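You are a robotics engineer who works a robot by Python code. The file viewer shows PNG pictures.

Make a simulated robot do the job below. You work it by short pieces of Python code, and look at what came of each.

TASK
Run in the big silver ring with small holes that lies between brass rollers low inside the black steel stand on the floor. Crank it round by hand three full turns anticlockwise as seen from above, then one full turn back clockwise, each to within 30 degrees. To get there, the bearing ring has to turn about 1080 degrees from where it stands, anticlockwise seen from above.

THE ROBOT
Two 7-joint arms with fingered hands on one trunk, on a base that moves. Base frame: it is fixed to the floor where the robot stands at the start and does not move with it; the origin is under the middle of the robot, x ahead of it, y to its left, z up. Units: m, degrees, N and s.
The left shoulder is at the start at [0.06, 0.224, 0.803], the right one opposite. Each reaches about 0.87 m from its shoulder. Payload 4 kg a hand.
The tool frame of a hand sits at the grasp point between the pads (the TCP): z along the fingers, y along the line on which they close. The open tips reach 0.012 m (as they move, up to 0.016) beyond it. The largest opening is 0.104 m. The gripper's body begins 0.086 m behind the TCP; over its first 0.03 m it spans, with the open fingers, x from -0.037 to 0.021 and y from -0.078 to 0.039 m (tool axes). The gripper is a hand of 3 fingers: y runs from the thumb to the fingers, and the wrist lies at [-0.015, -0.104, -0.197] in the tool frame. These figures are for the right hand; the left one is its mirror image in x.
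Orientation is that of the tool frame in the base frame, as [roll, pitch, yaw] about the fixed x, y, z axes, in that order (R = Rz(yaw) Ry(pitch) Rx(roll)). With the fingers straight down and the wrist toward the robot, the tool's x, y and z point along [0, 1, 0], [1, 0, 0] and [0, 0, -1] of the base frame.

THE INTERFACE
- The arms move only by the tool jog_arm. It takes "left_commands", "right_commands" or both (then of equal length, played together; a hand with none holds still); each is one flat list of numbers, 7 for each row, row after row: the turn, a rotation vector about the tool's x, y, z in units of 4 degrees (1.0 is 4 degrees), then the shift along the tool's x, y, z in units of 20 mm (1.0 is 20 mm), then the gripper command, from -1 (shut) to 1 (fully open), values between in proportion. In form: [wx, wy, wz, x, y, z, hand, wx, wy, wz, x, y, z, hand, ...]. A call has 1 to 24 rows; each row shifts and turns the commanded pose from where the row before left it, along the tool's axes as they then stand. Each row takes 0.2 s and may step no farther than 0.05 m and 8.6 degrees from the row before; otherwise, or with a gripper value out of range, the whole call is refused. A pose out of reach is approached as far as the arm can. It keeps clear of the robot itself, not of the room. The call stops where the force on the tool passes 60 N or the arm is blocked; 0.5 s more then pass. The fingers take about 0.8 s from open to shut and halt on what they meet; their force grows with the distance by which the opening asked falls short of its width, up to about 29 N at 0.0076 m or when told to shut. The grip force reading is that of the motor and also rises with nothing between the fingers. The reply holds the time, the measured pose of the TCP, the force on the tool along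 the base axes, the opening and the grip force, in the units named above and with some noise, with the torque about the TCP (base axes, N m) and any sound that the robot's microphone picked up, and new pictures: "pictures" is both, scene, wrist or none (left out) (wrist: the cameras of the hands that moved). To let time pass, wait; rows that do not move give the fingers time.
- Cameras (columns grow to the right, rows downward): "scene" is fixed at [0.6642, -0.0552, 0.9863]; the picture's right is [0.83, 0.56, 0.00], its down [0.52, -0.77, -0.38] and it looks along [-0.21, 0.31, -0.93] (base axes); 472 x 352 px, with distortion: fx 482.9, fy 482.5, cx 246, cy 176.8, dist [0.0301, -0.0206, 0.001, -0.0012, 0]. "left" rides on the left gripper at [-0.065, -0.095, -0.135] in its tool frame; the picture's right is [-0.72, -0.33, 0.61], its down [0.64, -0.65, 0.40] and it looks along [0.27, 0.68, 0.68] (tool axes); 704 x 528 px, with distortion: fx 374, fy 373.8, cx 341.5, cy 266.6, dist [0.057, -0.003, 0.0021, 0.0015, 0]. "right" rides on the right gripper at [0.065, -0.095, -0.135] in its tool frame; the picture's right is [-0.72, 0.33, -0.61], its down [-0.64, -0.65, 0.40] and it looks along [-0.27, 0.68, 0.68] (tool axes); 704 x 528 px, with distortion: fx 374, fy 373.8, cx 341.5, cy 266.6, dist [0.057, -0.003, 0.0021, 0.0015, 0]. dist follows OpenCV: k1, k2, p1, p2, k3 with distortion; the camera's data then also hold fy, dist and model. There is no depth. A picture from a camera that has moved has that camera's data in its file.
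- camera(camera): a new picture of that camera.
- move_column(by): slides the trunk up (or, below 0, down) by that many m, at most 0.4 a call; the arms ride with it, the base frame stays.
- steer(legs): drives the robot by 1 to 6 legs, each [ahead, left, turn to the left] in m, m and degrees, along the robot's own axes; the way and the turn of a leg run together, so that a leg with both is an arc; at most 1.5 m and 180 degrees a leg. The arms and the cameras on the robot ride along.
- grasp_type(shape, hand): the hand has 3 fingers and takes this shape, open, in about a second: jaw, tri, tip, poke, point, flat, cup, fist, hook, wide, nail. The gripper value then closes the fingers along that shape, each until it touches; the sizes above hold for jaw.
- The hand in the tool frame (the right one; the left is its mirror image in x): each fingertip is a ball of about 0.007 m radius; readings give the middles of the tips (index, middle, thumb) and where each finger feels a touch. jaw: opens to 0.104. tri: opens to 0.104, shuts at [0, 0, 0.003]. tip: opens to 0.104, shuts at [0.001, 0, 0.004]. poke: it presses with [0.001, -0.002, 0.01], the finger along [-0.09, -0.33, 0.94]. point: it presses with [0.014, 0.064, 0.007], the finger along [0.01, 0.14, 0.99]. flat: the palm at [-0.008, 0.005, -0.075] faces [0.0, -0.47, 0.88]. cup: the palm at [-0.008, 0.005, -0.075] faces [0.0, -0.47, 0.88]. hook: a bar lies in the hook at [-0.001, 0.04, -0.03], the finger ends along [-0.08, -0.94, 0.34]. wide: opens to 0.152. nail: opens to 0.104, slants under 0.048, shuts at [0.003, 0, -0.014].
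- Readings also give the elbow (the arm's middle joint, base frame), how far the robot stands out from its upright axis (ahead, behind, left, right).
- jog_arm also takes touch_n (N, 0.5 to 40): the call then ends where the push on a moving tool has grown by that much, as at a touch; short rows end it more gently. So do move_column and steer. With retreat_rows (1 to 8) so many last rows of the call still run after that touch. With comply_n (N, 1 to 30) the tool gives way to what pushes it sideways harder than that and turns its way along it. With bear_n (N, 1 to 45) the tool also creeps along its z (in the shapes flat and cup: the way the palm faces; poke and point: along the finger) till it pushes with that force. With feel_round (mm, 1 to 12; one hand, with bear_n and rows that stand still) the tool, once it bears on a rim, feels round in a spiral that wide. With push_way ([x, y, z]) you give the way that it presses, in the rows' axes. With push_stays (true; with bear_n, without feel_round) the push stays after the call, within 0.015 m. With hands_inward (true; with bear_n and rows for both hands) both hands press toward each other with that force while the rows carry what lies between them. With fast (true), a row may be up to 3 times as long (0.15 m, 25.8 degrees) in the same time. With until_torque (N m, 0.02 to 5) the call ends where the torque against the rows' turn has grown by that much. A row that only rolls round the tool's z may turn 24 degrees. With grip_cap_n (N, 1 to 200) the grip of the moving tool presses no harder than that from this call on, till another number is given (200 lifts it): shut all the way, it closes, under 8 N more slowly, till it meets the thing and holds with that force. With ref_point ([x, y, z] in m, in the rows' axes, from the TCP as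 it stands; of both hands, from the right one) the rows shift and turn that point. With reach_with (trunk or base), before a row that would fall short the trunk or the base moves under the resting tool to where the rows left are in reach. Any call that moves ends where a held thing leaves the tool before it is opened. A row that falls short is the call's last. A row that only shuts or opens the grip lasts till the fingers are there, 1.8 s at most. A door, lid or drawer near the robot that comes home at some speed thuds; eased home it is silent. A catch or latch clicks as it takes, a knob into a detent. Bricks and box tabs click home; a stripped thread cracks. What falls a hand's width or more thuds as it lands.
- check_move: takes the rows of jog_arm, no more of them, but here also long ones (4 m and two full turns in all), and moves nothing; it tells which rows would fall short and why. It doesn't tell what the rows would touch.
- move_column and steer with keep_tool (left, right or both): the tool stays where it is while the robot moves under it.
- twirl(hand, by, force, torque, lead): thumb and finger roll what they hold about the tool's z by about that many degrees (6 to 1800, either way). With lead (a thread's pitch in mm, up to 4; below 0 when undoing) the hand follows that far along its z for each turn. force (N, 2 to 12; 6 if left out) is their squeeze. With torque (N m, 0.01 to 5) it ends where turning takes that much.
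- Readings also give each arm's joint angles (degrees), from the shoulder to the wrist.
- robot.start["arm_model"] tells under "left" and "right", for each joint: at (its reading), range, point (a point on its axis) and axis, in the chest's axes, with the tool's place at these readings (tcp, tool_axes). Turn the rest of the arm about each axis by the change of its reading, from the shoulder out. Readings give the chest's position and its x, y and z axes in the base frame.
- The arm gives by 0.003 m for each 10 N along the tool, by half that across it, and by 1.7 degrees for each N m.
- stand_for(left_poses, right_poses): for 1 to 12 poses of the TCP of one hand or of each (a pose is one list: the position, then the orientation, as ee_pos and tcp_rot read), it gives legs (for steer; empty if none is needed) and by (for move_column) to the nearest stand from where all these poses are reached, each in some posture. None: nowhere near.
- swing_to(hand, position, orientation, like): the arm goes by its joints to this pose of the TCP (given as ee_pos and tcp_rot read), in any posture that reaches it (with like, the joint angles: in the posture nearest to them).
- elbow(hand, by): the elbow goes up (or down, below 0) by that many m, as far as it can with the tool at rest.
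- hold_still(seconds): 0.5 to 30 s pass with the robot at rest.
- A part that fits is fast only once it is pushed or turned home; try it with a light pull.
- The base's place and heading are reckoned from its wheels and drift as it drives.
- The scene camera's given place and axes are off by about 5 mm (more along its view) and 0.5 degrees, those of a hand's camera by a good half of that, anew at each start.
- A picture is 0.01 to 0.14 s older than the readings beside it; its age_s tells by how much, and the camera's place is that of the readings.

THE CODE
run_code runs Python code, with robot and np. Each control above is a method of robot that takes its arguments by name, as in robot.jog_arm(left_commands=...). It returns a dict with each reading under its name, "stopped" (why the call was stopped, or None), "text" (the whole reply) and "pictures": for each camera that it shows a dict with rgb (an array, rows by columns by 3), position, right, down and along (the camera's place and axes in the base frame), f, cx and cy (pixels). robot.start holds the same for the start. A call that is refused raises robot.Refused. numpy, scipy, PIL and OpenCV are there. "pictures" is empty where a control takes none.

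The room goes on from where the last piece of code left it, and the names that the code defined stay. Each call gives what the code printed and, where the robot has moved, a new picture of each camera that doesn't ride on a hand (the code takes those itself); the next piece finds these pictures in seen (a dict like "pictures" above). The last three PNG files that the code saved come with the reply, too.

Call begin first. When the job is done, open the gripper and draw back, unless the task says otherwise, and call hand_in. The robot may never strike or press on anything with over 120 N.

Request:
begin()

```text
The code runs in /workdir/runs/start0.
time: 0.0
left_ee_pos: [0.3266, 0.1827, 0.4006]
left_tcp_rot: [-179.9, 0.1, 89.9]
left_wrist_force: [-0.2, 0.3, -0.8]
left_wrist_torque: [-0.01, 0.02, -0.02]
left_grip_width: 0.1036
left_finger_force: 0.0
left_shape: jaw
left_fingertips: [[-0.0055, 0.0579, 0.0028], [0.0111, 0.0586, 0.0033], [0.0004, -0.0589, 0.0018]]
left_joint angles: [-30.3, 14.6, -19.4, 142.6, -5.6, -74.2, 16.8]
left_elbow: [-0.0767, 0.2841, 0.515]
right_ee_pos: [0.4322, -0.0864, 0.3576]
right_tcp_rot: [-179.9, 0.0, 90.0]
right_wrist_force: [0.5, 0.5, 0.9]
right_wrist_torque: [0.0, 0.01, -0.01]
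right_grip_width: 0.1037
right_finger_force: 0.0
right_shape: jaw
right_fingertips: [[0.0066, 0.0586, 0.0024], [-0.0108, 0.0585, 0.0044], [0.0009, -0.0587, 0.0015]]
right_joint angles: [-6.4, 9.0, -30.3, 119.0, -13.5, -76.9, 29.9]
right_elbow: [0.0579, -0.2603, 0.4809]
trunk travel left (down, up): [-0.215, 0.725]
robot x, y, heading: [0.0026, -0.0022, -0.1]
stands out: [0.508, 0.343, 0.347, 0.327]
chest position: [0.0006, 0.0005, 0.8009]
chest axes: [[1.0, 0.0, -0.0008], [0.0, 1.0, -0.0003], [0.0008, 0.0003, 1.0]]
at 0 s; pictures: scene
```

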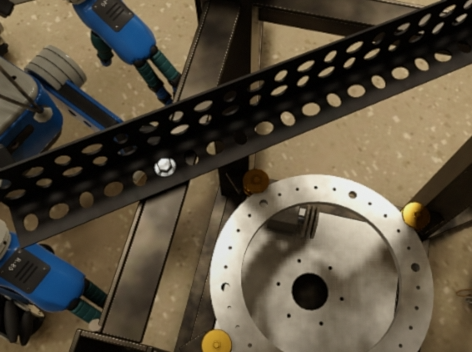

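```python
from PIL import Image
import json
print(robot.start.keys())
print(robot.start['text'])
print(robot.start['arm_model'])
def save(p,name,scale=1):
    im=Image.fromarray(p['rgb'])
    if scale!=1: im=im.resize((int(im.width*scale),int(im.height*scale)),Image.LANCZOS)
    im.save(name)
P0={}
for c in ['scene','left','right']:
    r=robot.camera(camera=c)
    p=r['pictures'][c]; P0[c]=p
    print(c,{k:v for k,v in p.items() if k!='rgb'})
    save(p,c+'.png',3 if c=='scene' else 1.5)
```

```text
dict_keys(['stopped', 'text', 'time', 'left_ee_pos', 'left_tcp_rot', 'left_wrist_force', 'left_wrist_torque', 'left_grip_width', 'left_finger_force', 'left_shape', 'left_fingertips', 'left_joint angles', 'left_elbow', 'right_ee_pos', 'right_tcp_rot', 'right_wrist_force', 'right_wrist_torque', 'right_grip_width', 'right_finger_force', 'right_shape', 'right_fingertips', 'right_joint angles', 'right_elbow', 'trunk travel left (down, up)', 'robot x, y, heading', 'stands out', 'chest position', 'chest axes', 'pictures', 'arm_model'])
time: 0.0
left_ee_pos: [0.3266, 0.1827, 0.4006]
left_tcp_rot: [-179.9, 0.1, 89.9]
left_wrist_force: [-0.2, 0.3, -0.8]
left_wrist_torque: [-0.01, 0.02, -0.02]
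left_grip_width: 0.1036
left_finger_force: 0.0
left_shape: jaw
left_fingertips: [[-0.0055, 0.0579, 0.0028], [0.0111, 0.0586, 0.0033], [0.0004, -0.0589, 0.0018]]
left_joint angles: [-30.3, 14.6, -19.4, 142.6, -5.6, -74.2, 16.8]
left_elbow: [-0.0767, 0.2841, 0.515]
right_ee_pos: [0.4322, -0.0864, 0.3576]
right_tcp_rot: [-179.9, 0.0, 90.0]
right_wrist_force: [0.5, 0.5, 0.9]
right_wrist_torque: [0.0, 0.01, -0.01]
right_grip_width: 0.1037
right_finger_force: 0.0
right_shape: jaw
right_fingertips: [[0.0066, 0.0586, 0.0024], [-0.0108, 0.0585, 0.0044], [0.0009, -0.0587, 0.0015]]
right_joint angles: [-6.4, 9.0, -30.3, 119.0, -13.5, -76.9, 29.9]
right_elbow: [0.0579, -0.2603, 0.4809]
trunk travel left (down, up): [-0.215, 0.725]
robot x, y, heading: [0.0026, -0.0022, -0.1]
stands out: [0.508, 0.343, 0.347, 0.327]
chest position: [0.0006, 0.0005, 0.8009]
chest axes: [[1.0, 0.0, -0.0008], [0.0, 1.0, -0.0003], [0.0008, 0.0003, 1.0]]
{'left': {'at': [-30.27, 14.56, -19.43, 142.6, -5.6, -74.24, 16.76], 'range': [[-66.0, 170.0], [-23.0, 147.0], [-147.0, 147.0], [2.0, 144.0], [-164.0, 164.0], [-115.0, 115.0], [-172.0, 172.0]], 'point': [[0.0694, 0.1548, 0.001], [0.0589, 0.2239, 0.0037], [0.0107, 0.2442, -0.0768], [-0.0773, 0.2862, -0.2807], [0.0252, 0.2573, -0.2742], [0.2208, 0.1968, -0.2005], [0.254, 0.1969, -0.2444]], 'axis': [[0.0002, -0.9552, -0.2958], [0.864, 0.1491, -0.4808], [0.5029, -0.2114, 0.8381], [-0.2654, -0.9606, -0.0831], [-0.8991, 0.2777, -0.3383], [-0.2302, -0.9575, -0.1741], [-0.6024, -0.0003, 0.7982]], 'slides': [False, False, False, False, False, False, False], 'tcp': [0.3254, 0.1818, -0.3977], 'tool_axes': [[0.0, 1.0, 0.0003], [1.0, 0.0, 0.0008], [0.0008, 0.0003, -1.0]]}, 'right': {'at': [-6.38, 9.01, -30.33, 118.98, -13.52, -76.88, 29.95], 'range': [[-66.0, 170.0],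 [-23.0, 147.0], [-147.0, 147.0], [2.0, 144.0], [-164.0, 164.0], [-115.0, 115.0], [-172.0, 172.0]], 'point': [[0.0694, -0.1552, 0.0009], [0.0671, -0.2252, 0.001], [0.0566, -0.24, -0.0933], [0.0581, -0.2606, -0.3184], [0.1508, -0.208, -0.3131], [0.3271, -0.1021, -0.242], [0.3602, -0.1021, -0.286]], 'axis': [[-0.0002, -0.9554, 0.2952], [-0.9939, 0.0328, 0.1054], [-0.1092, -0.1546, -0.9819], [0.4882, -0.8688, 0.0825], [0.8104, 0.4863, 0.3268], [0.3989, -0.8664, 0.3003], [0.6019, 0.0004, -0.7986]], 'slides': [False, False, False, False, False, False, False], 'tcp': [0.4316, -0.087, -0.4393], 'tool_axes': [[-0.0003, 1.0, 0.0003], [1.0, 0.0003, 0.0001], [0.0001, 0.0003, -1.0]]}}
scene {'position': array([ 0.6642, -0.0552,  0.9863]), 'right': array([0.8277, 0.5612, 0.    ]), 'down': array([ 0.5192, -0.7658, -0.3796]), 'along': array([-0.213 ,  0.3142, -0.9252]), 'f': 482.9, 'cx': 246.0, 'cy': 176.8, 'fy': 482.5, 'dist': array([ 0.0301, -0.0206,  0.001 , -0.0012,  0.    ]), 'model': 'radial', 'age_s': 0.026}
left {'position': array([0.232 , 0.1176, 0.5346]), 'right': array([-0.3277, -0.7196, -0.6121]), 'down': array([-0.653 ,  0.6408, -0.4037]), 'along': array([ 0.6827,  0.2674, -0.68  ]), 'f': 374.0, 'cx': 341.5, 'cy': 266.6, 'fy': 373.8, 'dist': array([ 0.057 , -0.003 ,  0.0021,  0.0015,  0.    ]), 'model': 'radial', 'age_s': 0.028}
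right {'position': array([ 0.3372, -0.0209,  0.4947]), 'right': array([ 0.3258, -0.7187,  0.6142]), 'down': array([-0.6527, -0.641 , -0.4038]), 'along': array([ 0.6839, -0.2693, -0.678 ]), 'f': 374.0, 'cx': 341.5, 'cy': 266.6, 'fy': 373.8, 'dist': array([ 0.057 , -0.003 ,  0.0021,  0.0015,  0.    ]), 'model': 'radial', 'age_s': 0.027}
at 0 s; pictures: scene.png, left.png, right.png
```

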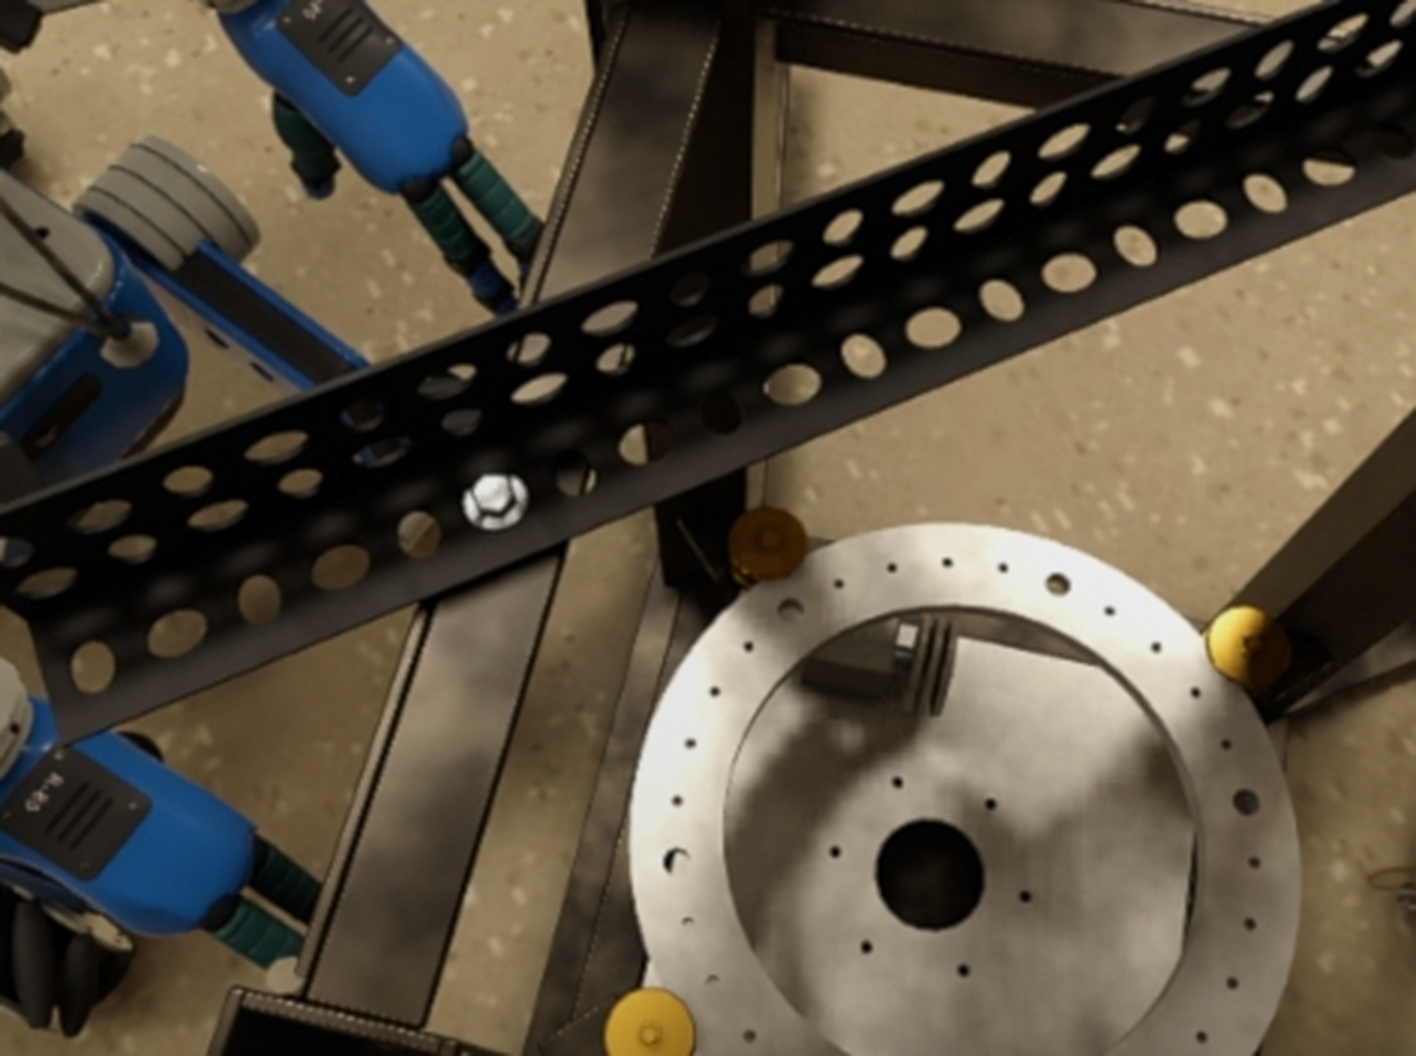

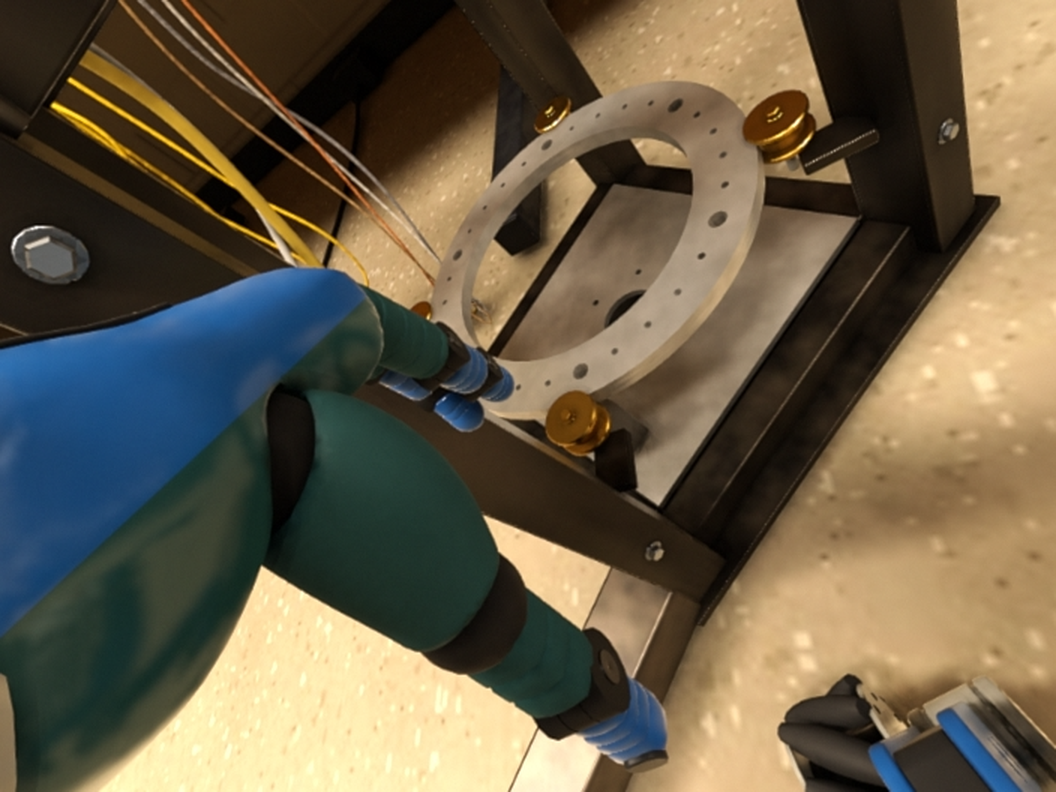

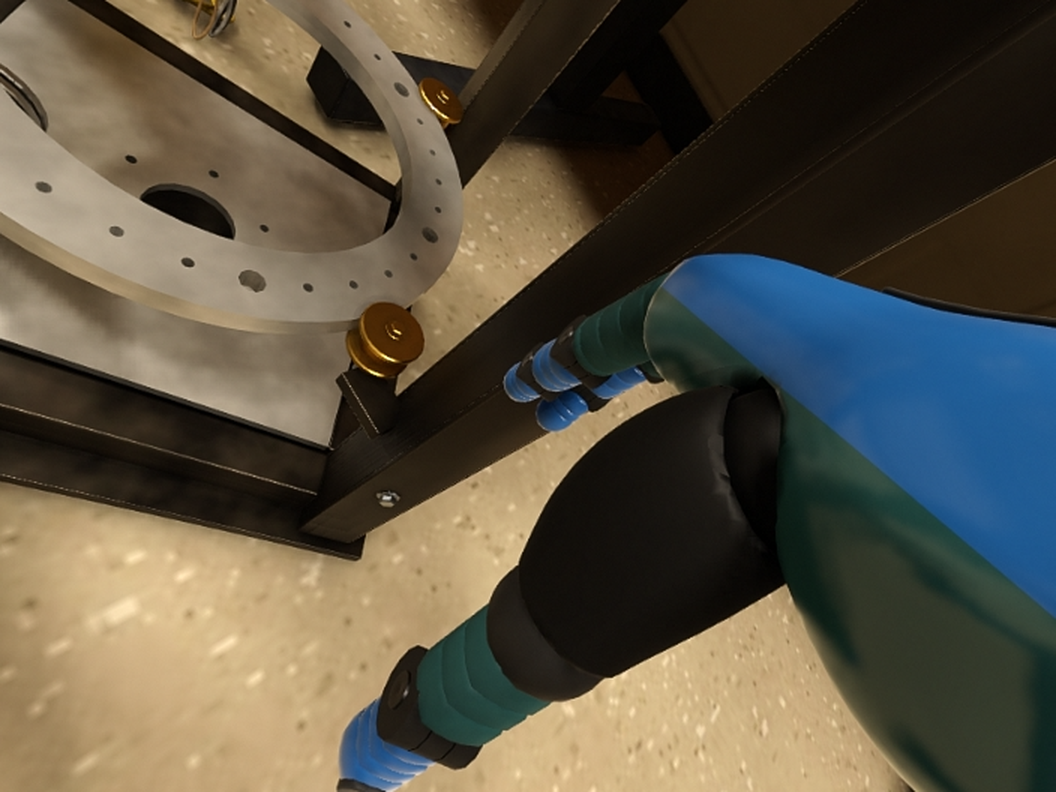

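```python
import cv2
def K(p): return np.array([[p['f'],0,p['cx']],[0,p['fy'],p['cy']],[0,0,1]])
def Rm(p): return np.array([p['right'],p['down'],p['along']])
def ray(p,uv):
    n=cv2.undistortPoints(np.array([[uv]],float),K(p),np.array(p['dist'],float))[0,0]
    d=Rm(p).T@np.array([n[0],n[1],1]); return np.array(p['position']),d/np.linalg.norm(d)
def proj(p,X):
    X=np.atleast_2d(np.array(X,float)); Xc=(X-p['position'])@Rm(p).T
    uv,_=cv2.projectPoints(Xc,np.zeros(3),np.zeros(3),K(p),np.array(p['dist'],float)); return uv[:,0]
def tri(obs):
    A=np.zeros((3,3));b=np.zeros(3);rs=[]
    for p,uv in obs:
        o,d=ray(p,uv);M=np.eye(3)-np.outer(d,d);A+=M;b+=M@o;rs.append((o,M))
    X=np.linalg.solve(A,b)
    return X.round(4),[round(float(np.linalg.norm(M@(X-o))),4) for o,M in rs]
def onz(p,uv,z):
    o,d=ray(p,uv);return o+d*(z-o[2])/d[2]
S,L,R=P0['scene'],P0['left'],P0['right']
s=lambda u,v:(S,(u/3-1/3,v/3-1/3)); l=lambda u,v:(L,(u/1.5-1/6,v/1.5-1/6)); r_=lambda u,v:(R,(u/1.5-1/6,v/1.5-1/6))
print('front left roller',tri([s(768,540),l(572,417)]))
print('front right roller',tri([s(650,1033),l(776,113),r_(392,329)]))
print('back left roller',tri([s(1250,643),l(420,310)]))
print('back right roller',tri([l(551,112),r_(443,97)]))
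print('center hole',tri([s(930,874),r_(187,213)]))
```

```text
front left roller (array([0.5024, 0.2106, 0.21  ]), [0.0027, 0.0027])
front right roller (array([ 0.6003, -0.041 ,  0.2098]), [0.0031, 0.0051, 0.0074])
back left roller (array([0.7596, 0.3021, 0.2152]), [0.0078, 0.0078])
back right roller (array([0.81  , 0.0558, 0.2362]), [0.002, 0.002])
center hole (array([0.6795, 0.1397, 0.0654]), [0.0069, 0.0069])
at 0 s; pictures: none, as the robot has not moved
```

```python
for z in [0.195,0.2,0.205]:
    pts=np.array([onz(*s(u,v),z) for u,v in [(790,608),(1057,583),(1246,801),(677,860),(838,583),(891,568),(947,562),(1003,568),(1109,610),(1156,647),(1195,692),(1226,744),(1254,862),(1250,924),(1232,983),(1202,1037),(748,647),(714,692),(690,743),(677,800),(688,920),(713,979),(749,1036)]])
    A=np.c_[2*pts[:,:2],np.ones(len(pts))];b=(pts[:,:2]**2).sum(1)
    c=np.linalg.lstsq(A,b,rcond=None)[0];rad=np.sqrt(c[2]+c[0]**2+c[1]**2)
    print(z,c[:2],rad,np.degrees(np.arctan2(pts[:,1]-c[1],pts[:,0]-c[0])).round(1))
print('wheel',onz(*s(160,200),0.1))
print('FL leg foot',onz(*l(700,620),0),'FR foot',onz(*l(998,200),0),onz(*r_(362,558),0))
print('FR bolt',tri([l(948,131),r_(387,498)]))
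print('big hole',tri([s(677,860),l(717,218)]),tri([s(790,608),l(581,371)]),tri([s(1057,583),l(458,255)]))
print('big hole',tri([l(675,104),r_(252,280)]))
for z in [0.4,0.5,0.6,0.7]:
    print(z,[onz(*s(u,v),z).round(3) for u,v in [(620,20),(720,20),(310,990),(430,1020),(495,500)]])
```

```text
0.195 [0.68134882 0.13644354] 0.1564287256036332 [ 160.   100.3   40.1 -140.   148.3  136.3  124.1  112.1   88.2   76.
   64.1   52.    28.1   16.     4.    -8.   172.3 -175.6 -163.8 -151.9
 -128.2 -116.1 -103.8]
0.2 [0.68124047 0.1352326 ] 0.15544029690652897 [ 160.   100.3   40.1 -140.   148.3  136.3  124.1  112.1   88.2   76.
   64.1   52.    28.1   16.     4.    -8.   172.3 -175.6 -163.8 -151.9
 -128.2 -116.1 -103.8]
0.205 [0.68113211 0.13402165] 0.15445186820942983 [ 160.   100.3   40.1 -140.   148.3  136.3  124.1  112.1   88.2   76.
   64.1   52.    28.1   16.     4.    -8.   172.3 -175.6 -163.8 -151.9
 -128.2 -116.1 -103.8]
wheel [-0.03317386  0.22569914  0.1       ]
FL leg foot [0.39898504 0.26095426 0.        ] FR foot [ 0.55641641 -0.16190213  0.        ] [ 0.55251268 -0.15400729  0.        ]
FR bolt (array([ 0.5244, -0.1043,  0.161 ]), [0.0006, 0.0006])
big hole (array([0.563 , 0.0342, 0.2057]), [0.0008, 0.0008]) (array([0.5351, 0.1849, 0.2067]), [0.0019, 0.0019]) (array([0.6535, 0.2204, 0.2981]), [0.023, 0.023])
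big hole (array([0.4765, 0.0295, 0.3433]), [0.0226, 0.0226])
0.4 [array([0.321, 0.343, 0.4  ]), array([0.363, 0.372, 0.4  ]), array([ 0.5  , -0.107,  0.4  ]), array([ 0.545, -0.09 ,  0.4  ]), array([0.432, 0.096, 0.4  ])]
0.5 [array([0.379, 0.275, 0.5  ]), array([0.414, 0.299, 0.5  ]), array([ 0.528, -0.098,  0.5  ]), array([ 0.565, -0.084,  0.5  ]), array([0.471, 0.07 , 0.5  ])]
0.6 [array([0.438, 0.207, 0.6  ]), array([0.466, 0.226, 0.6  ]), array([ 0.556, -0.089,  0.6  ]), array([ 0.586, -0.078,  0.6  ]), array([0.511, 0.044, 0.6  ])]
0.7 [array([0.497, 0.139, 0.7  ]), array([0.517, 0.153, 0.7  ]), array([ 0.584, -0.08 ,  0.7  ]), array([ 0.606, -0.072,  0.7  ]), array([0.551, 0.019, 0.7  ])]
at 0 s; pictures: none, as the robot has not moved
```

```python
from scipy.spatial.transform import Rotation as Rot, Slerp
state={'r':robot.start}
def pose(hand,r=None):
    r=r or state['r']
    return np.array(r[hand+'_ee_pos'],float),Rot.from_euler('xyz',r[hand+'_tcp_rot'],degrees=True)
def rows_for(p0,R0,wps,grip,dmax=0.02,amax=5):
    rows=[];p,Rc=np.array(p0),R0
    for wp in wps:
        p1,R1=np.array(wp[0],float),wp[1]; g=wp[2] if len(wp)>2 else grip
        rv=(Rc.inv()*R1).as_rotvec()
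        n=max(1,int(np.ceil(max(np.linalg.norm(p1-p)/dmax,np.degrees(np.linalg.norm(rv))/amax)-1e-6)))
        dp=(p1-p)/n
        for i in range(n):
            rows.append(list(np.degrees(rv)/n/4)+list(Rc.inv().apply(dp)/0.02)+[g])
            Rc=Rc*Rot.from_rotvec(rv/n)
        p=p1
    return rows
flat=lambda rows:[float(x) for row in rows for x in row]
def brief(r,hand):
    print('t',r['time'],'stop',r['stopped'],'pos',r[hand+'_ee_pos'],'rot',r[hand+'_tcp_rot'],'F',r[hand+'_wrist_force'],'T',r[hand+'_wrist_torque'],'w',r[hand+'_grip_width'],'gf',r[hand+'_finger_force'],'elb',r[hand+'_elbow'],'q',r[hand+'_joint angles'])
def go(hand,wps,grip,dmax=0.02,amax=5,quiet=False,**kw):
    p0,R0=pose(hand)
    rows=rows_for(p0,R0,wps,grip,dmax,amax)
    for i in range(0,len(rows),24):
        r=robot.jog_arm(**{hand+'_commands':flat(rows[i:i+24])},**kw); state['r']=r
        if r['stopped']: break
    if not quiet: brief(r,hand)
    return r
def check(hand,wps,grip=1,dmax=0.1,amax=30):
    p0,R0=pose(hand)
    r=robot.check_move(**{hand+'_commands':flat(rows_for(p0,R0,wps,grip,dmax,amax))})
    print(r['text']); return r
Rdown=Rot.from_matrix(np.array([[0,1,0],[1,0,0],[0,0,-1]]).T)
def ori(yaw,pitch=0,roll=0):
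    # yaw about z, pitch = fingers tilt forward, roll about the forward axis
    return Rot.from_euler('z',yaw,degrees=True)*Rot.from_euler('y',-pitch,degrees=True)*Rot.from_euler('x',roll,degrees=True)*Rdown
def cam(c,name=None,scale=1.5):
    r=robot.camera(camera=c);p=r['pictures'][c]
    if name: save(p,name,scale)
    return p
print(ori(0,30).apply([0,0,1]))
check('right',[((0.36,-0.12,0.36),ori(0)),((0.35,-0.09,0.37),ori(35,25))])
```

```text
[ 0.5        0.        -0.8660254]
every row is in reach
right fingertips at the last pose, as now bent (base frame): [[0.39, -0.055, 0.394], [0.401, -0.068, 0.393], [0.307, -0.121, 0.345]]
at 0 s; pictures: scene
```

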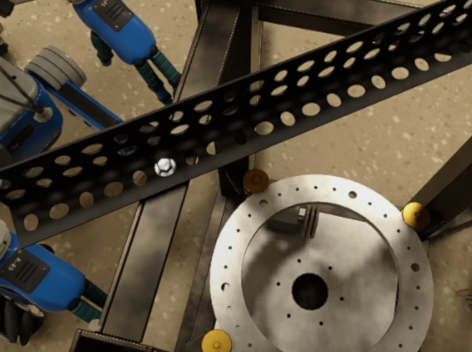

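```python
r=go('right',[((0.36,-0.12,0.36),ori(0)),((0.35,-0.09,0.37),ori(35,25))],1)
R1=cam('right','r1.png'); print(R1['position'],R1['along'])
```

```text
t 3.5 stop None pos [0.3492, -0.092, 0.3721] rot [154.8, 0.0, 124.8] F [-0.5, -0.4, 0.9] T [-0.03, 0.0, 0.01] w 0.1037 gf 0.1 elb [-0.0186, -0.4206, 0.5594] q [-20.7, 41.7, -37.5, 128.9, -3.0, -25.2, 23.4]
[ 0.1943 -0.1182  0.4547] [ 0.8986  0.2968 -0.3232]
at 4 s; pictures: scene, r1.png
```

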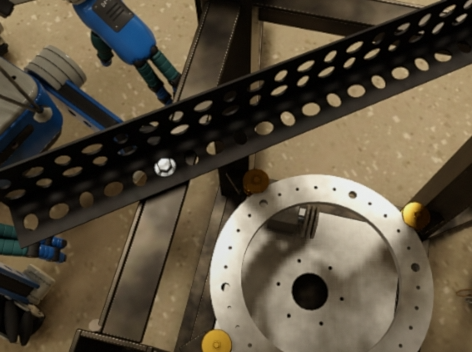

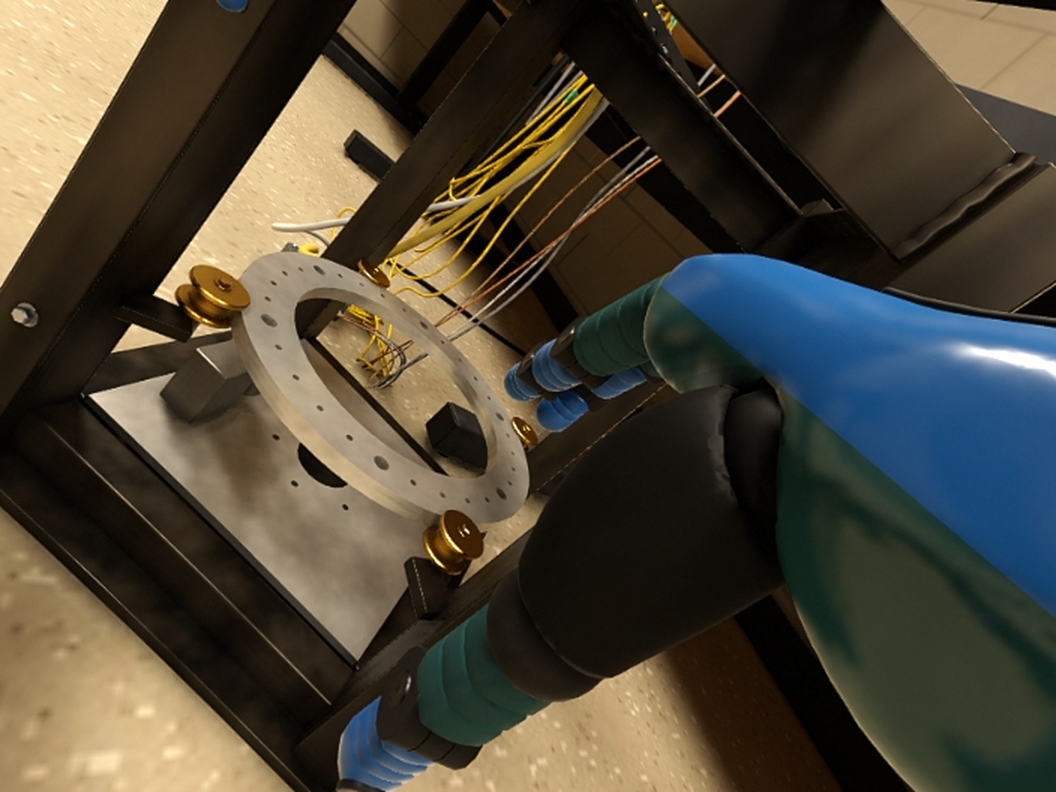

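```python
def level(p,yaw,pitch,name,f=500,W=1100,H=1100,gamma=0.6):
    y,t=np.radians(yaw),np.radians(pitch)
    al=np.array([np.cos(y)*np.cos(t),np.sin(y)*np.cos(t),np.sin(t)]);rt=np.array([np.sin(y),-np.cos(y),0]);dn=np.cross(al,rt)
    u,v=np.meshgrid(np.arange(W),np.arange(H))
    D=((u-W/2)/f)[...,None]*rt+((v-H/2)/f)[...,None]*dn+al
    Dc=D@Rm(p).T; x=Dc[...,0]/Dc[...,2];y_=Dc[...,1]/Dc[...,2];k1,k2,p1,p2,k3=p['dist'];r2=x*x+y_*y_
    k=1+k1*r2+k2*r2*r2;xd=x*k+2*p1*x*y_+p2*(r2+2*x*x);yd=y_*k+p1*(r2+2*y_*y_)+2*p2*x*y_
    mx=(xd*p['f']+p['cx']);my=(yd*p['fy']+p['cy']);bad=(Dc[...,2]<0.3);mx[bad]=-10
    im=cv2.remap(p['rgb'],mx.astype('f4'),my.astype('f4'),cv2.INTER_CUBIC)
    im=(255*(im/255.)**gamma).astype('u1')
    if name: Image.fromarray(im).save(name)
    return dict(rgb=im,position=p['position'],right=rt,down=dn,along=al,f=f,fy=f,cx=W/2,cy=H/2,dist=np.zeros(5))
V1=level(R1,20,-18,'v1.png')
r=go('right',[((0.36,-0.07,0.45),ori(30,50))],1)
R2=cam('right'); print(R2['position'],R2['along'])
V2=level(R2,20,0,'v2.png')
```

```text
t 5.2 stop None pos [0.3609, -0.0689, 0.4525] rot [130.1, 0.0, 120.2] F [-0.5, -0.6, 0.0] T [-0.01, 0.02, 0.01] w 0.1037 gf 0.1 elb [-0.0965, -0.3505, 0.5513] q [-33.9, 27.8, -30.1, 129.5, -13.9, 0.5, 20.2]
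[ 0.1857 -0.0935  0.4679] [0.9641 0.252  0.0843]
at 5 s; pictures: scene, v1.png, v2.png
```

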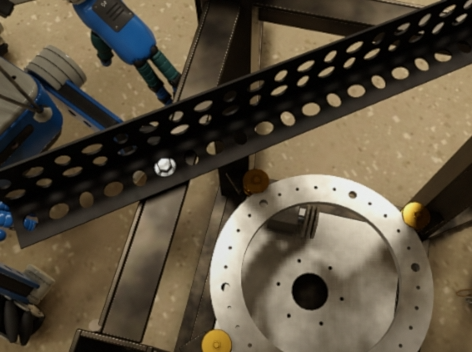

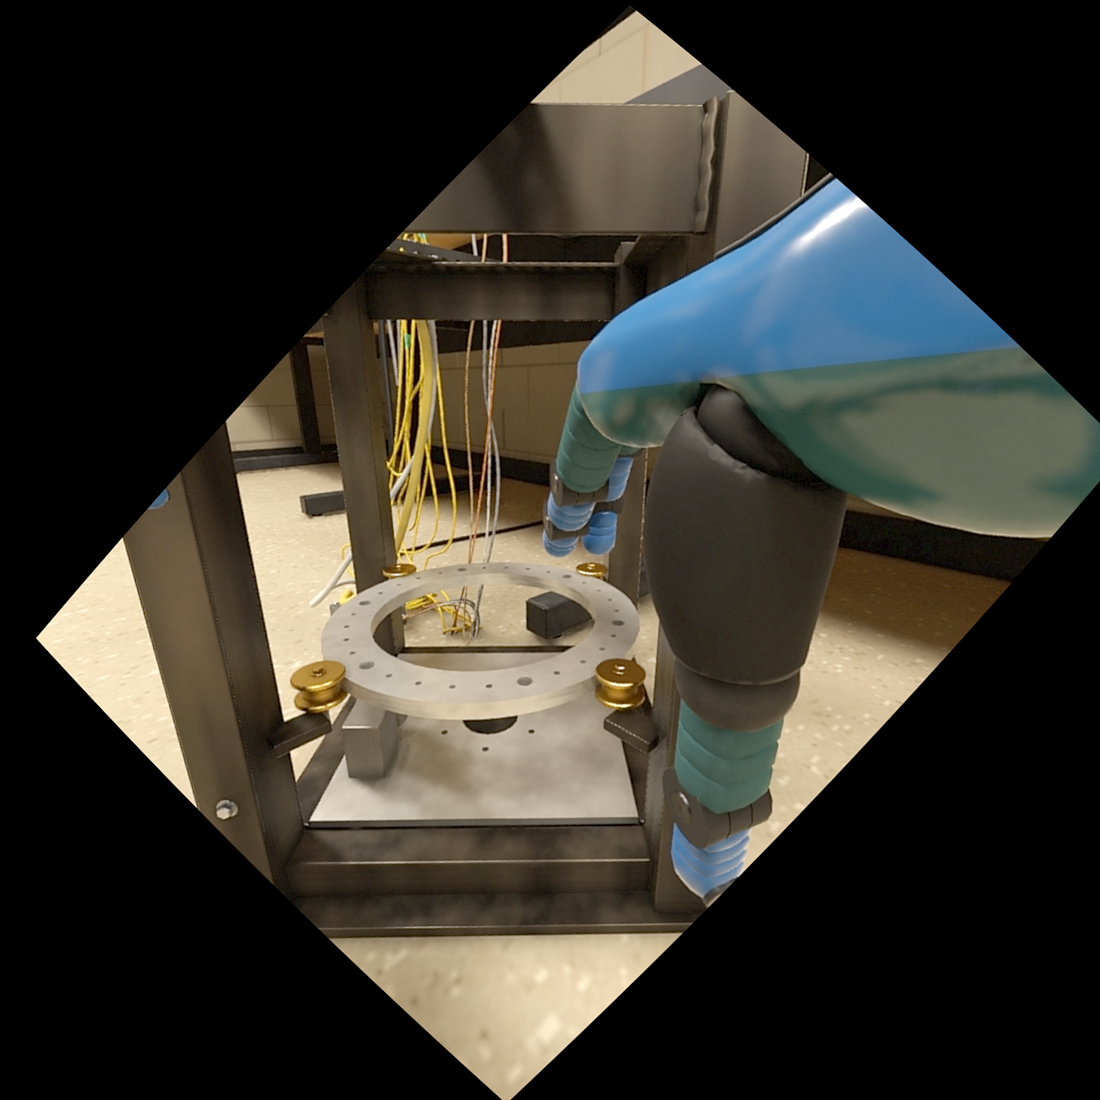

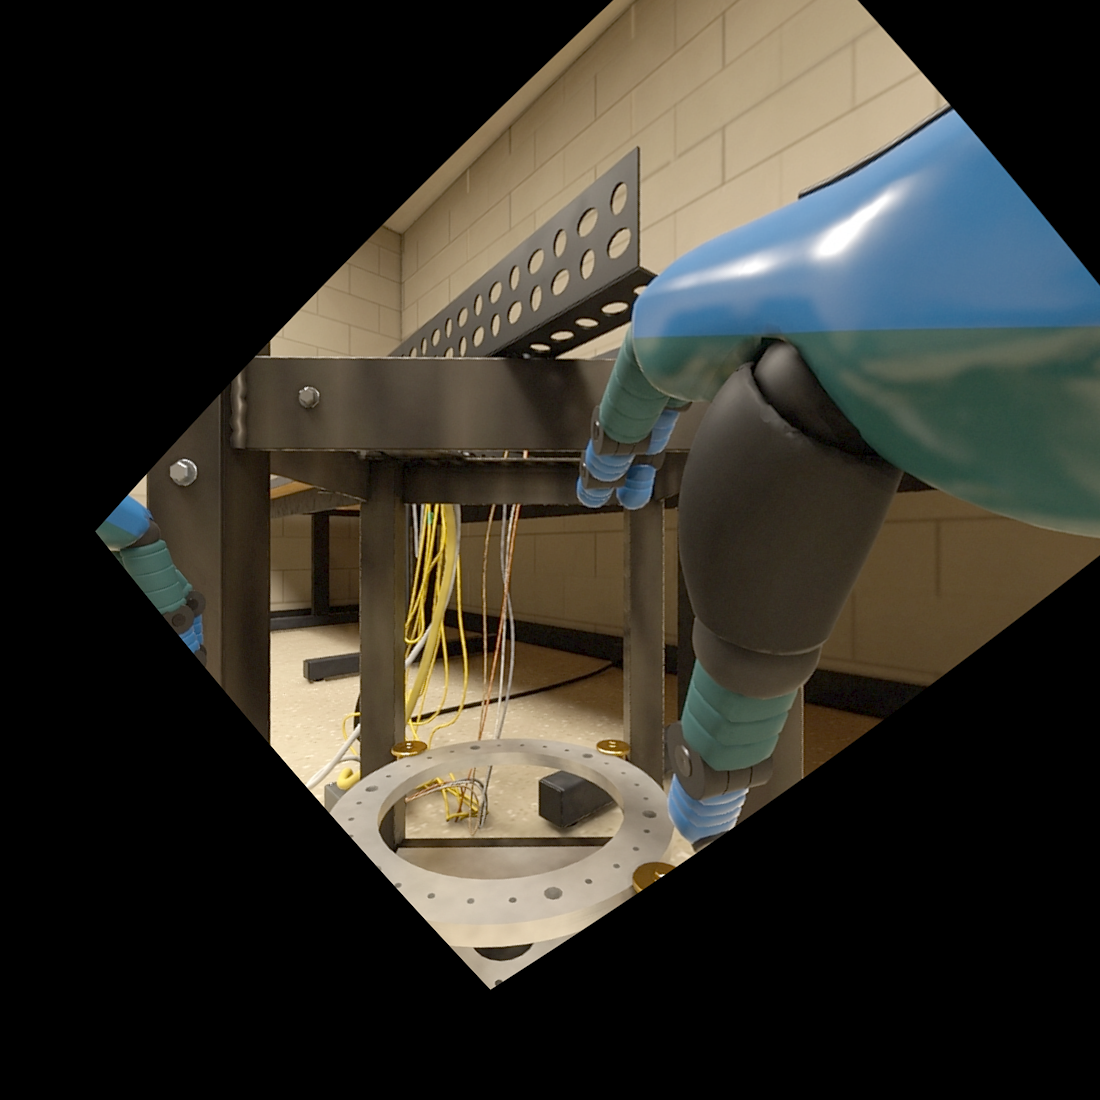

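```python
import time
def topdown(p,C,z,half=0.22,n=440):
    xs=np.linspace(-half,half,n)
    X=C[0]-xs[:,None]*np.ones((1,n)); Y=C[1]-xs[None,:]*np.ones((n,1))
    uv=proj(p,np.c_[X.ravel(),Y.ravel(),np.full(n*n,z)]).reshape(n,n,2).astype('f4')
    return cv2.remap(p['rgb'],uv[...,0],uv[...,1],cv2.INTER_CUBIC)
C=np.array([0.681,0.134])
ims=[]
for p in [S,L,R,R1]:
    im=topdown(p,C,0.206,n=600).copy()
    for k in range(30):
        a=np.radians(40+12*k);x,y=0.154*np.cos(a),0.154*np.sin(a)
        cv2.circle(im,(int(round(299.5-y/0.44*599)),int(round(299.5-x/0.44*599))),1,(255,0,0),-1)
    ims.append(im)
Image.fromarray(np.vstack([np.hstack(ims[:2]),np.hstack(ims[2:])])).save('td.png')
```

```text
at 5 s; pictures: td.png
```

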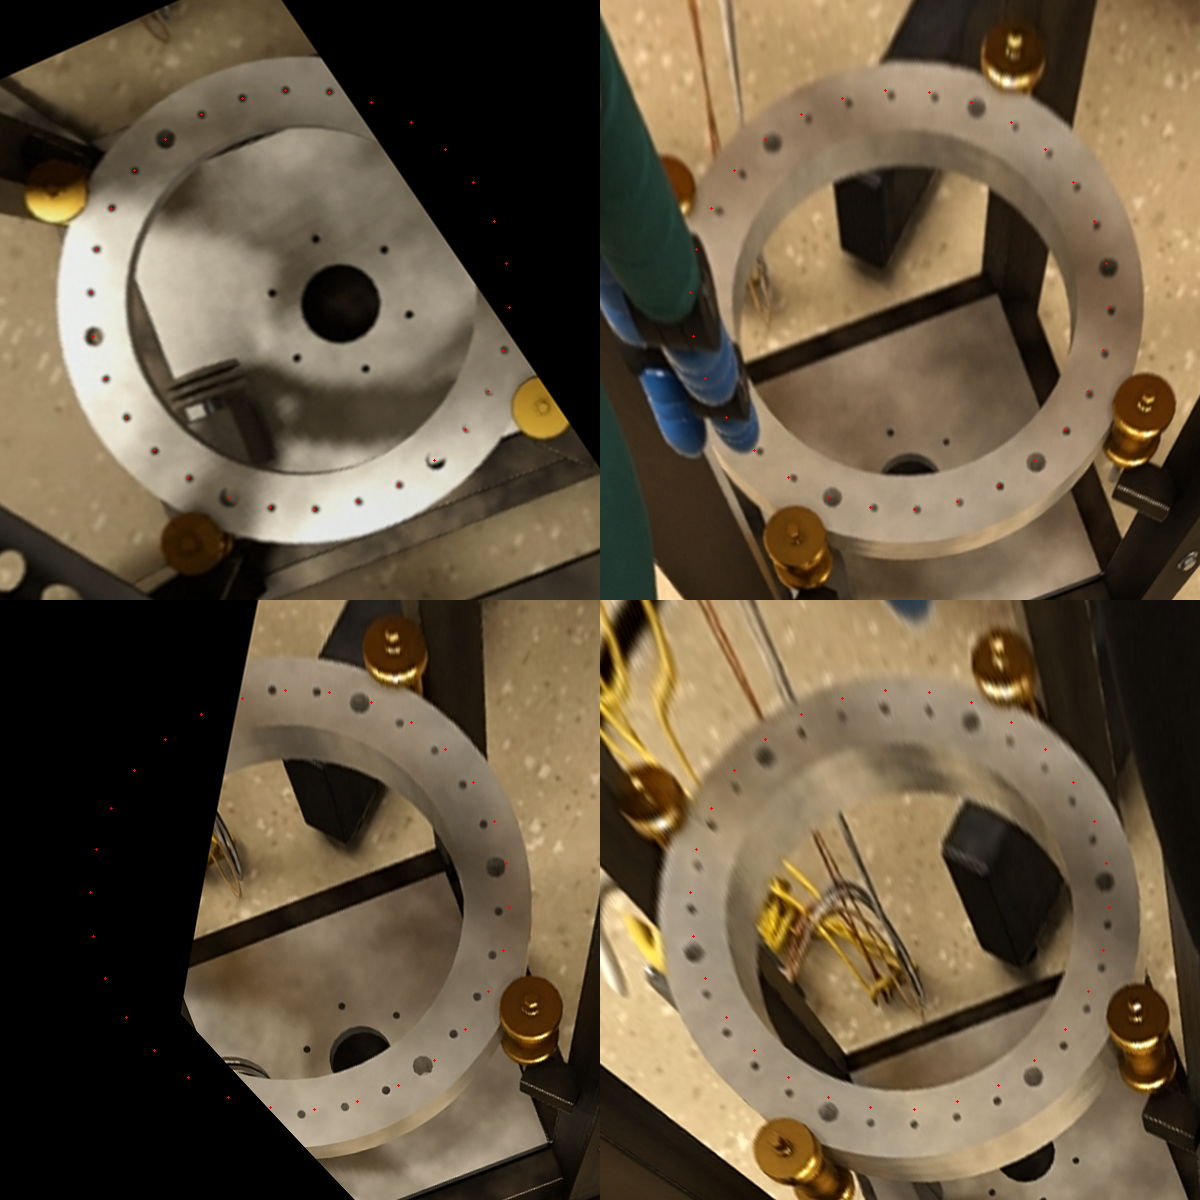

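```python
check('left',[((0.28,0.22,0.39),ori(0)),((0.28,0.31,0.39),ori(-10))])
r=go('left',[((0.28,0.22,0.39),ori(0)),((0.28,0.31,0.39),ori(-10))],1)
r=robot.grasp_type(shape='poke',hand='right'); state['r']=r; print(r['text'])
L1=cam('left','l1.png'); R3=cam('right','r3.png')
```

```text
left hand would fall short: row 1, 2 (row 1: joint 4 at its end (1 is at the shoulder); short by 0.035 m and 0.0 degrees; another posture of the arm reaches the last pose; with reach_with the robot looks for a place from which the rows are in reach)
left fingertips at the last pose, as now bent (base frame): [[0.335, 0.293, 0.388], [0.339, 0.31, 0.387], [0.221, 0.319, 0.388]]
t 6.2 stop None pos [0.305, 0.1985, 0.3964] rot [-179.9, 0.1, 89.9] F [0.2, 0.5, 1.1] T [-0.01, 0.03, 0.03] w 0.1036 gf 0.1 elb [-0.1131, 0.18, 0.5342] q [-40.5, -3.6, -11.2, 144.0, -2.0, -69.1, -6.4]
time: 7.8
left_ee_pos: [0.3051, 0.1985, 0.3963]
left_tcp_rot: [-179.9, 0.1, 89.9]
left_wrist_force: [0.4, 0.5, 0.4]
left_wrist_torque: [0.05, -0.02, 0.01]
left_grip_width: 0.1036
left_finger_force: 0.0
left_shape: jaw
left_fingertips: [[-0.0055, 0.0579, 0.0028], [0.0111, 0.0586, 0.0033], [0.0004, -0.0589, 0.0018]]
left_joint angles: [-40.4, -3.5, -11.3, 143.9, -2.2, -69.2, -6.2]
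left_elbow: [-0.1136, 0.1805, 0.534]
right_ee_pos: [0.3606, -0.0691, 0.4524]
right_tcp_rot: [130.1, 0.0, 120.3]
right_wrist_force: [0.3, -1.0, -0.1]
right_wrist_torque: [-0.01, -0.02, -0.01]
right_grip_width: 0.0
right_finger_force: 0.0
right_shape: poke
right_fingertips: [[0.002, 0.0051, 0.0052], [-0.0085, -0.0034, -0.0417], [0.0121, 0.0009, -0.0378]]
right_joint angles: [-34.0, 27.7, -30.1, 129.4, -13.9, 0.7, 20.2]
right_elbow: [-0.0965, -0.3505, 0.5513]
trunk travel left (down, up): [-0.215, 0.725]
robot x, y, heading: [0.0026, -0.0022, -0.1]
stands out: [0.381, 0.343, 0.303, 0.419]
chest position: [-0.0009, -0.0, 0.7987]
chest axes: [[1.0, 0.0, -0.0002], [0.0, 1.0, 0.0004], [0.0002, -0.0004, 1.0]]
at 8 s; pictures: scene, l1.png, r3.png
```

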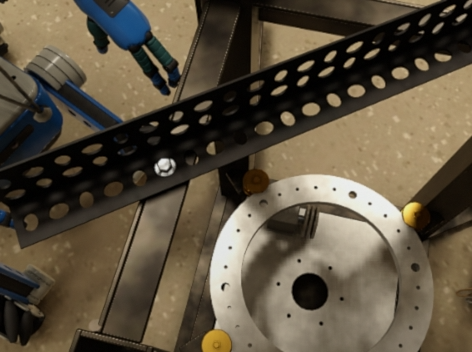

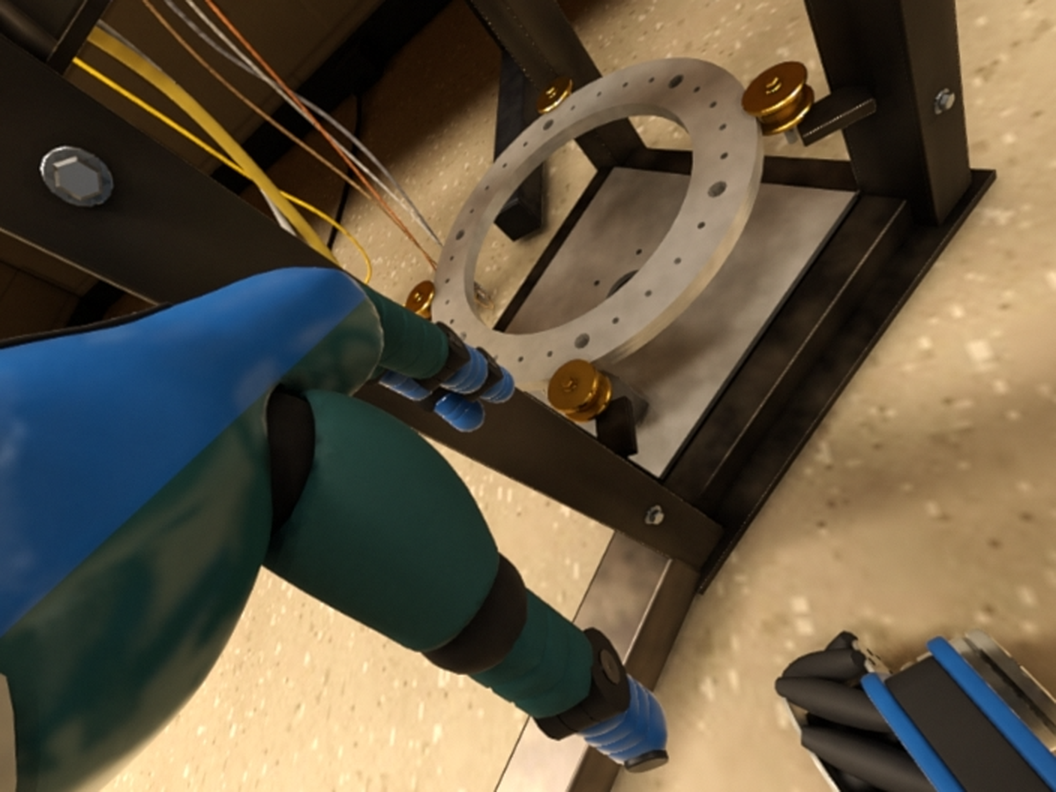

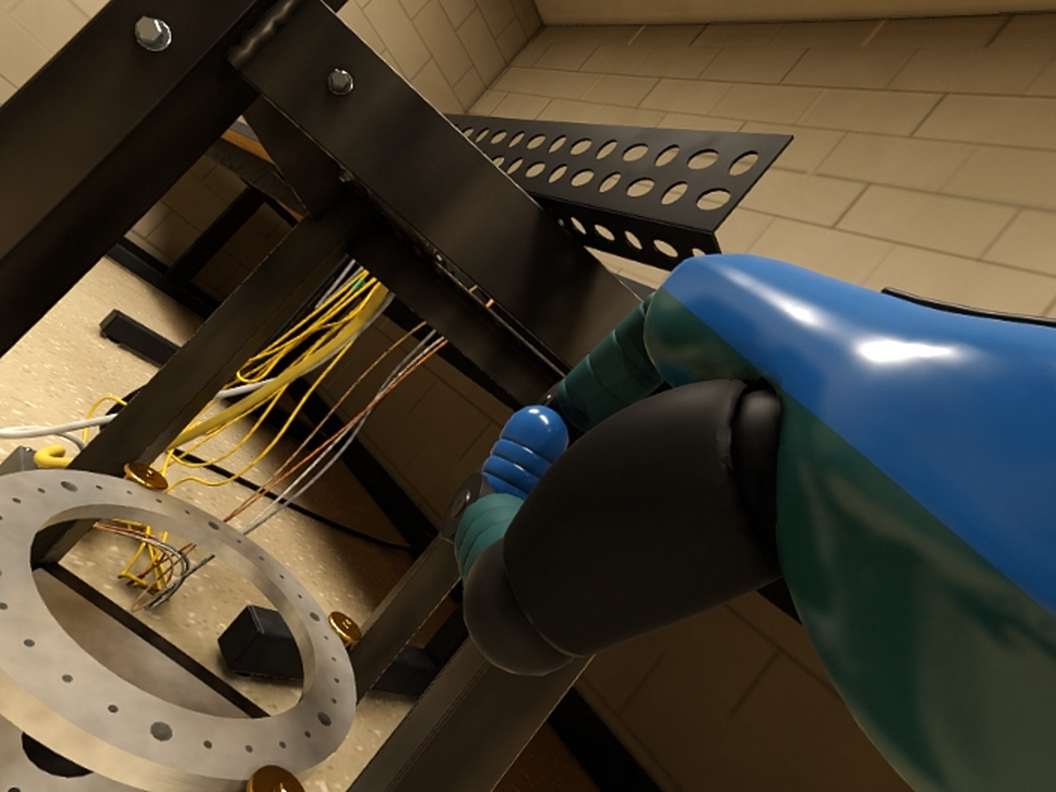

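```python
for wps in [[((0.305,0.25,0.385),ori(0)),((0.29,0.40,0.385),ori(0))],[((0.305,0.28,0.385),ori(5)),((0.29,0.42,0.385),ori(25))]]:
    check('left',wps,grip=-0.8,dmax=0.03)
```

```text
every row is in reach
left fingertips at the last pose, as now bent (base frame): [[0.349, 0.393, 0.383], [0.35, 0.41, 0.382], [0.232, 0.399, 0.383]]
every row is in reach
left fingertips at the last pose, as now bent (base frame): [[0.346, 0.438, 0.383], [0.339, 0.454, 0.382], [0.237, 0.394, 0.383]]
at 8 s; pictures: scene
```

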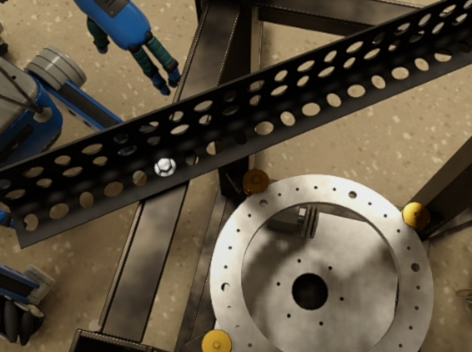

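```python
p,Rl=pose('left')
r=robot.jog_arm(left_commands=[0,0,0,0,0,0,-0.7]);state['r']=r
r=go('left',[((0.305,0.28,0.385),ori(5)),((0.28,0.42,0.385),ori(25))],-0.7,touch_n=8)
L2=cam('left'); V=level(L2,45,-45,'l2.png',f=400,W=900,H=900,gamma=0.8)
```

```text
t 20.3 stop None pos [0.2807, 0.4183, 0.384] rot [180.0, 0.2, 115.4] F [-0.5, -0.3, 0.3] T [0.0, -0.01, -0.02] w 0.0157 gf 0.1 elb [-0.1306, 0.3108, 0.5615] q [-40.9, 17.5, 19.1, 134.7, 20.2, -63.0, 15.7]
at 20 s; pictures: scene, l2.png
```

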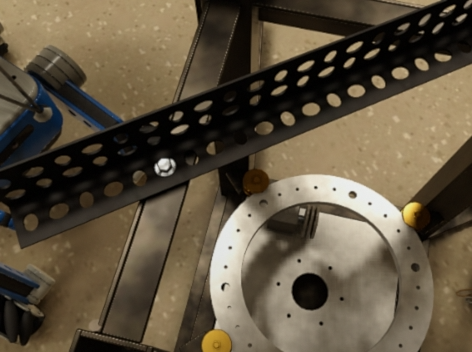

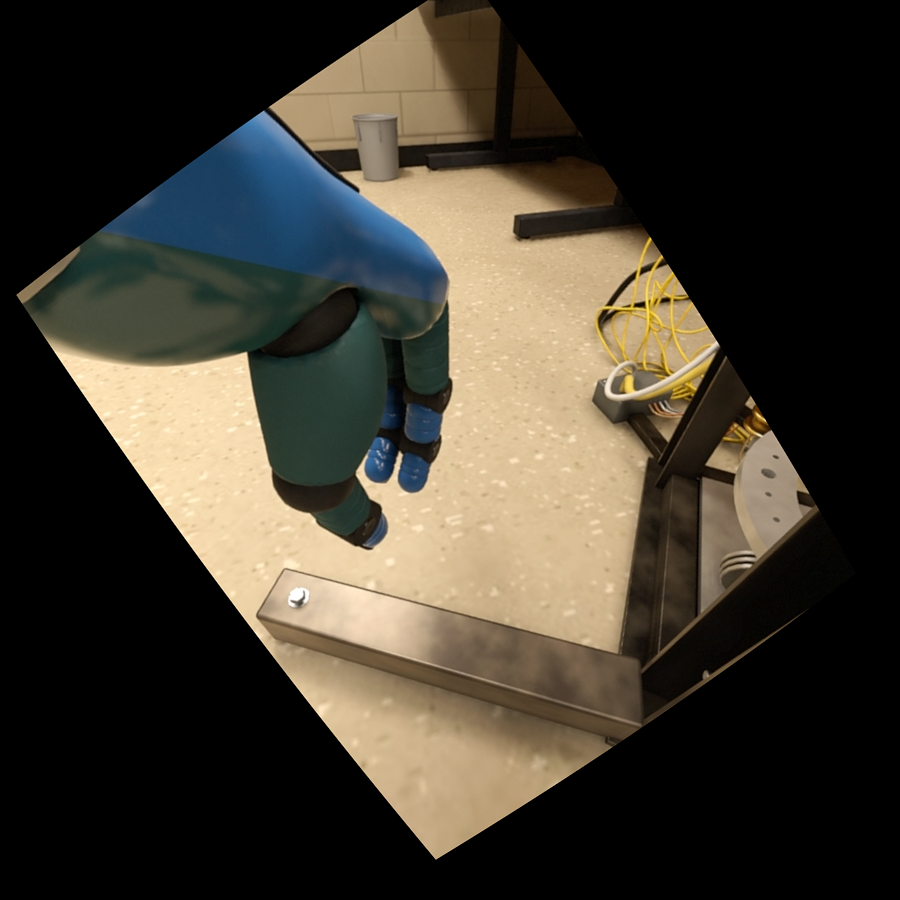

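```python
C=np.array([0.681,0.135]);YAW=21
eu=np.array([np.cos(np.radians(YAW)),np.sin(np.radians(YAW)),0]);ev=np.array([-eu[1],eu[0],0])
def uvz(X):
    X=np.array(X,float);d=X-np.r_[C,0];return np.stack([d@eu,d@ev,d[...,2]],-1)
def onu(p,uv,u):
    o,d=ray(p,uv);t=(u-uvz(o)[0])/(d@eu);return uvz(o+t*d).round(3)
print('left low bolt',uvz(tri([(V1,(226,809)),l(654,551),(L1,(654/1.5,515/1.5))])[0]))
print('left top bolt',uvz(tri([(V2,(182,471)),l(50,255),(L1,(76/1.5,176/1.5))])[0]))
print('right low bolt',uvz([0.5244,-0.1043,0.161]))
for nm,p,uv in [('L inner',V2,(222,600)),('L outer',V2,(148,480)),('rail bottom',V2,(400,449)),('rail top',V2,(400,358)),('R inner top',V1,(706,232)),('R inner low',V1,(655,890)),('L inner low',V1,(287,890))]:
    print(nm,onu(p,uv,-0.223))
print('bar end',uvz(onz(*s(62,742),0.59)),uvz(onz(*s(30,620),0.59)))
r=robot.move_column(by=-0.15,touch_n=10);state['r']=r;brief(r,'right');brief(r,'left');print(r['chest position'],r['trunk travel left (down, up)'])
```

```text
left low bolt [-0.22500581  0.1828818   0.1434    ]
left top bolt [-0.2357025   0.18152504  0.5189    ]
right low bolt [-0.23195615 -0.16728538  0.161     ]
L inner [-0.223  0.167  0.436]
L outer [-0.223  0.213  0.512]
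rail bottom [-0.223  0.054  0.532]
rail top [-0.223  0.054  0.591]
R inner top [-0.223 -0.156  0.538]
R inner low [-0.223 -0.159  0.037]
L inner low [-0.223  0.158  0.044]
bar end [-0.28905669 -0.11720992  0.59      ] [-0.31221517 -0.08596598  0.59      ]
t 26.9 stop None pos [0.3592, -0.0692, 0.3546] rot [130.1, 0.0, 120.2] F [0.4, 0.0, -0.3] T [-0.01, 0.04, -0.01] w 0.0 gf 0.0 elb [-0.0975, -0.3465, 0.4584] q [-34.1, 27.6, -30.0, 129.1, -16.7, 1.1, 22.9]
t 26.9 stop None pos [0.2824, 0.4192, 0.2866] rot [180.0, 0.2, 115.4] F [-0.2, -0.3, 0.2] T [-0.02, 0.01, 0.01] w 0.0157 gf 0.1 elb [-0.1316, 0.3098, 0.463] q [-40.9, 17.3, 19.0, 134.2, 20.2, -62.5, 15.4]
[-0.0009, 0.0007, 0.7038] [-0.117, 0.823]
at 27 s; pictures: scene
```

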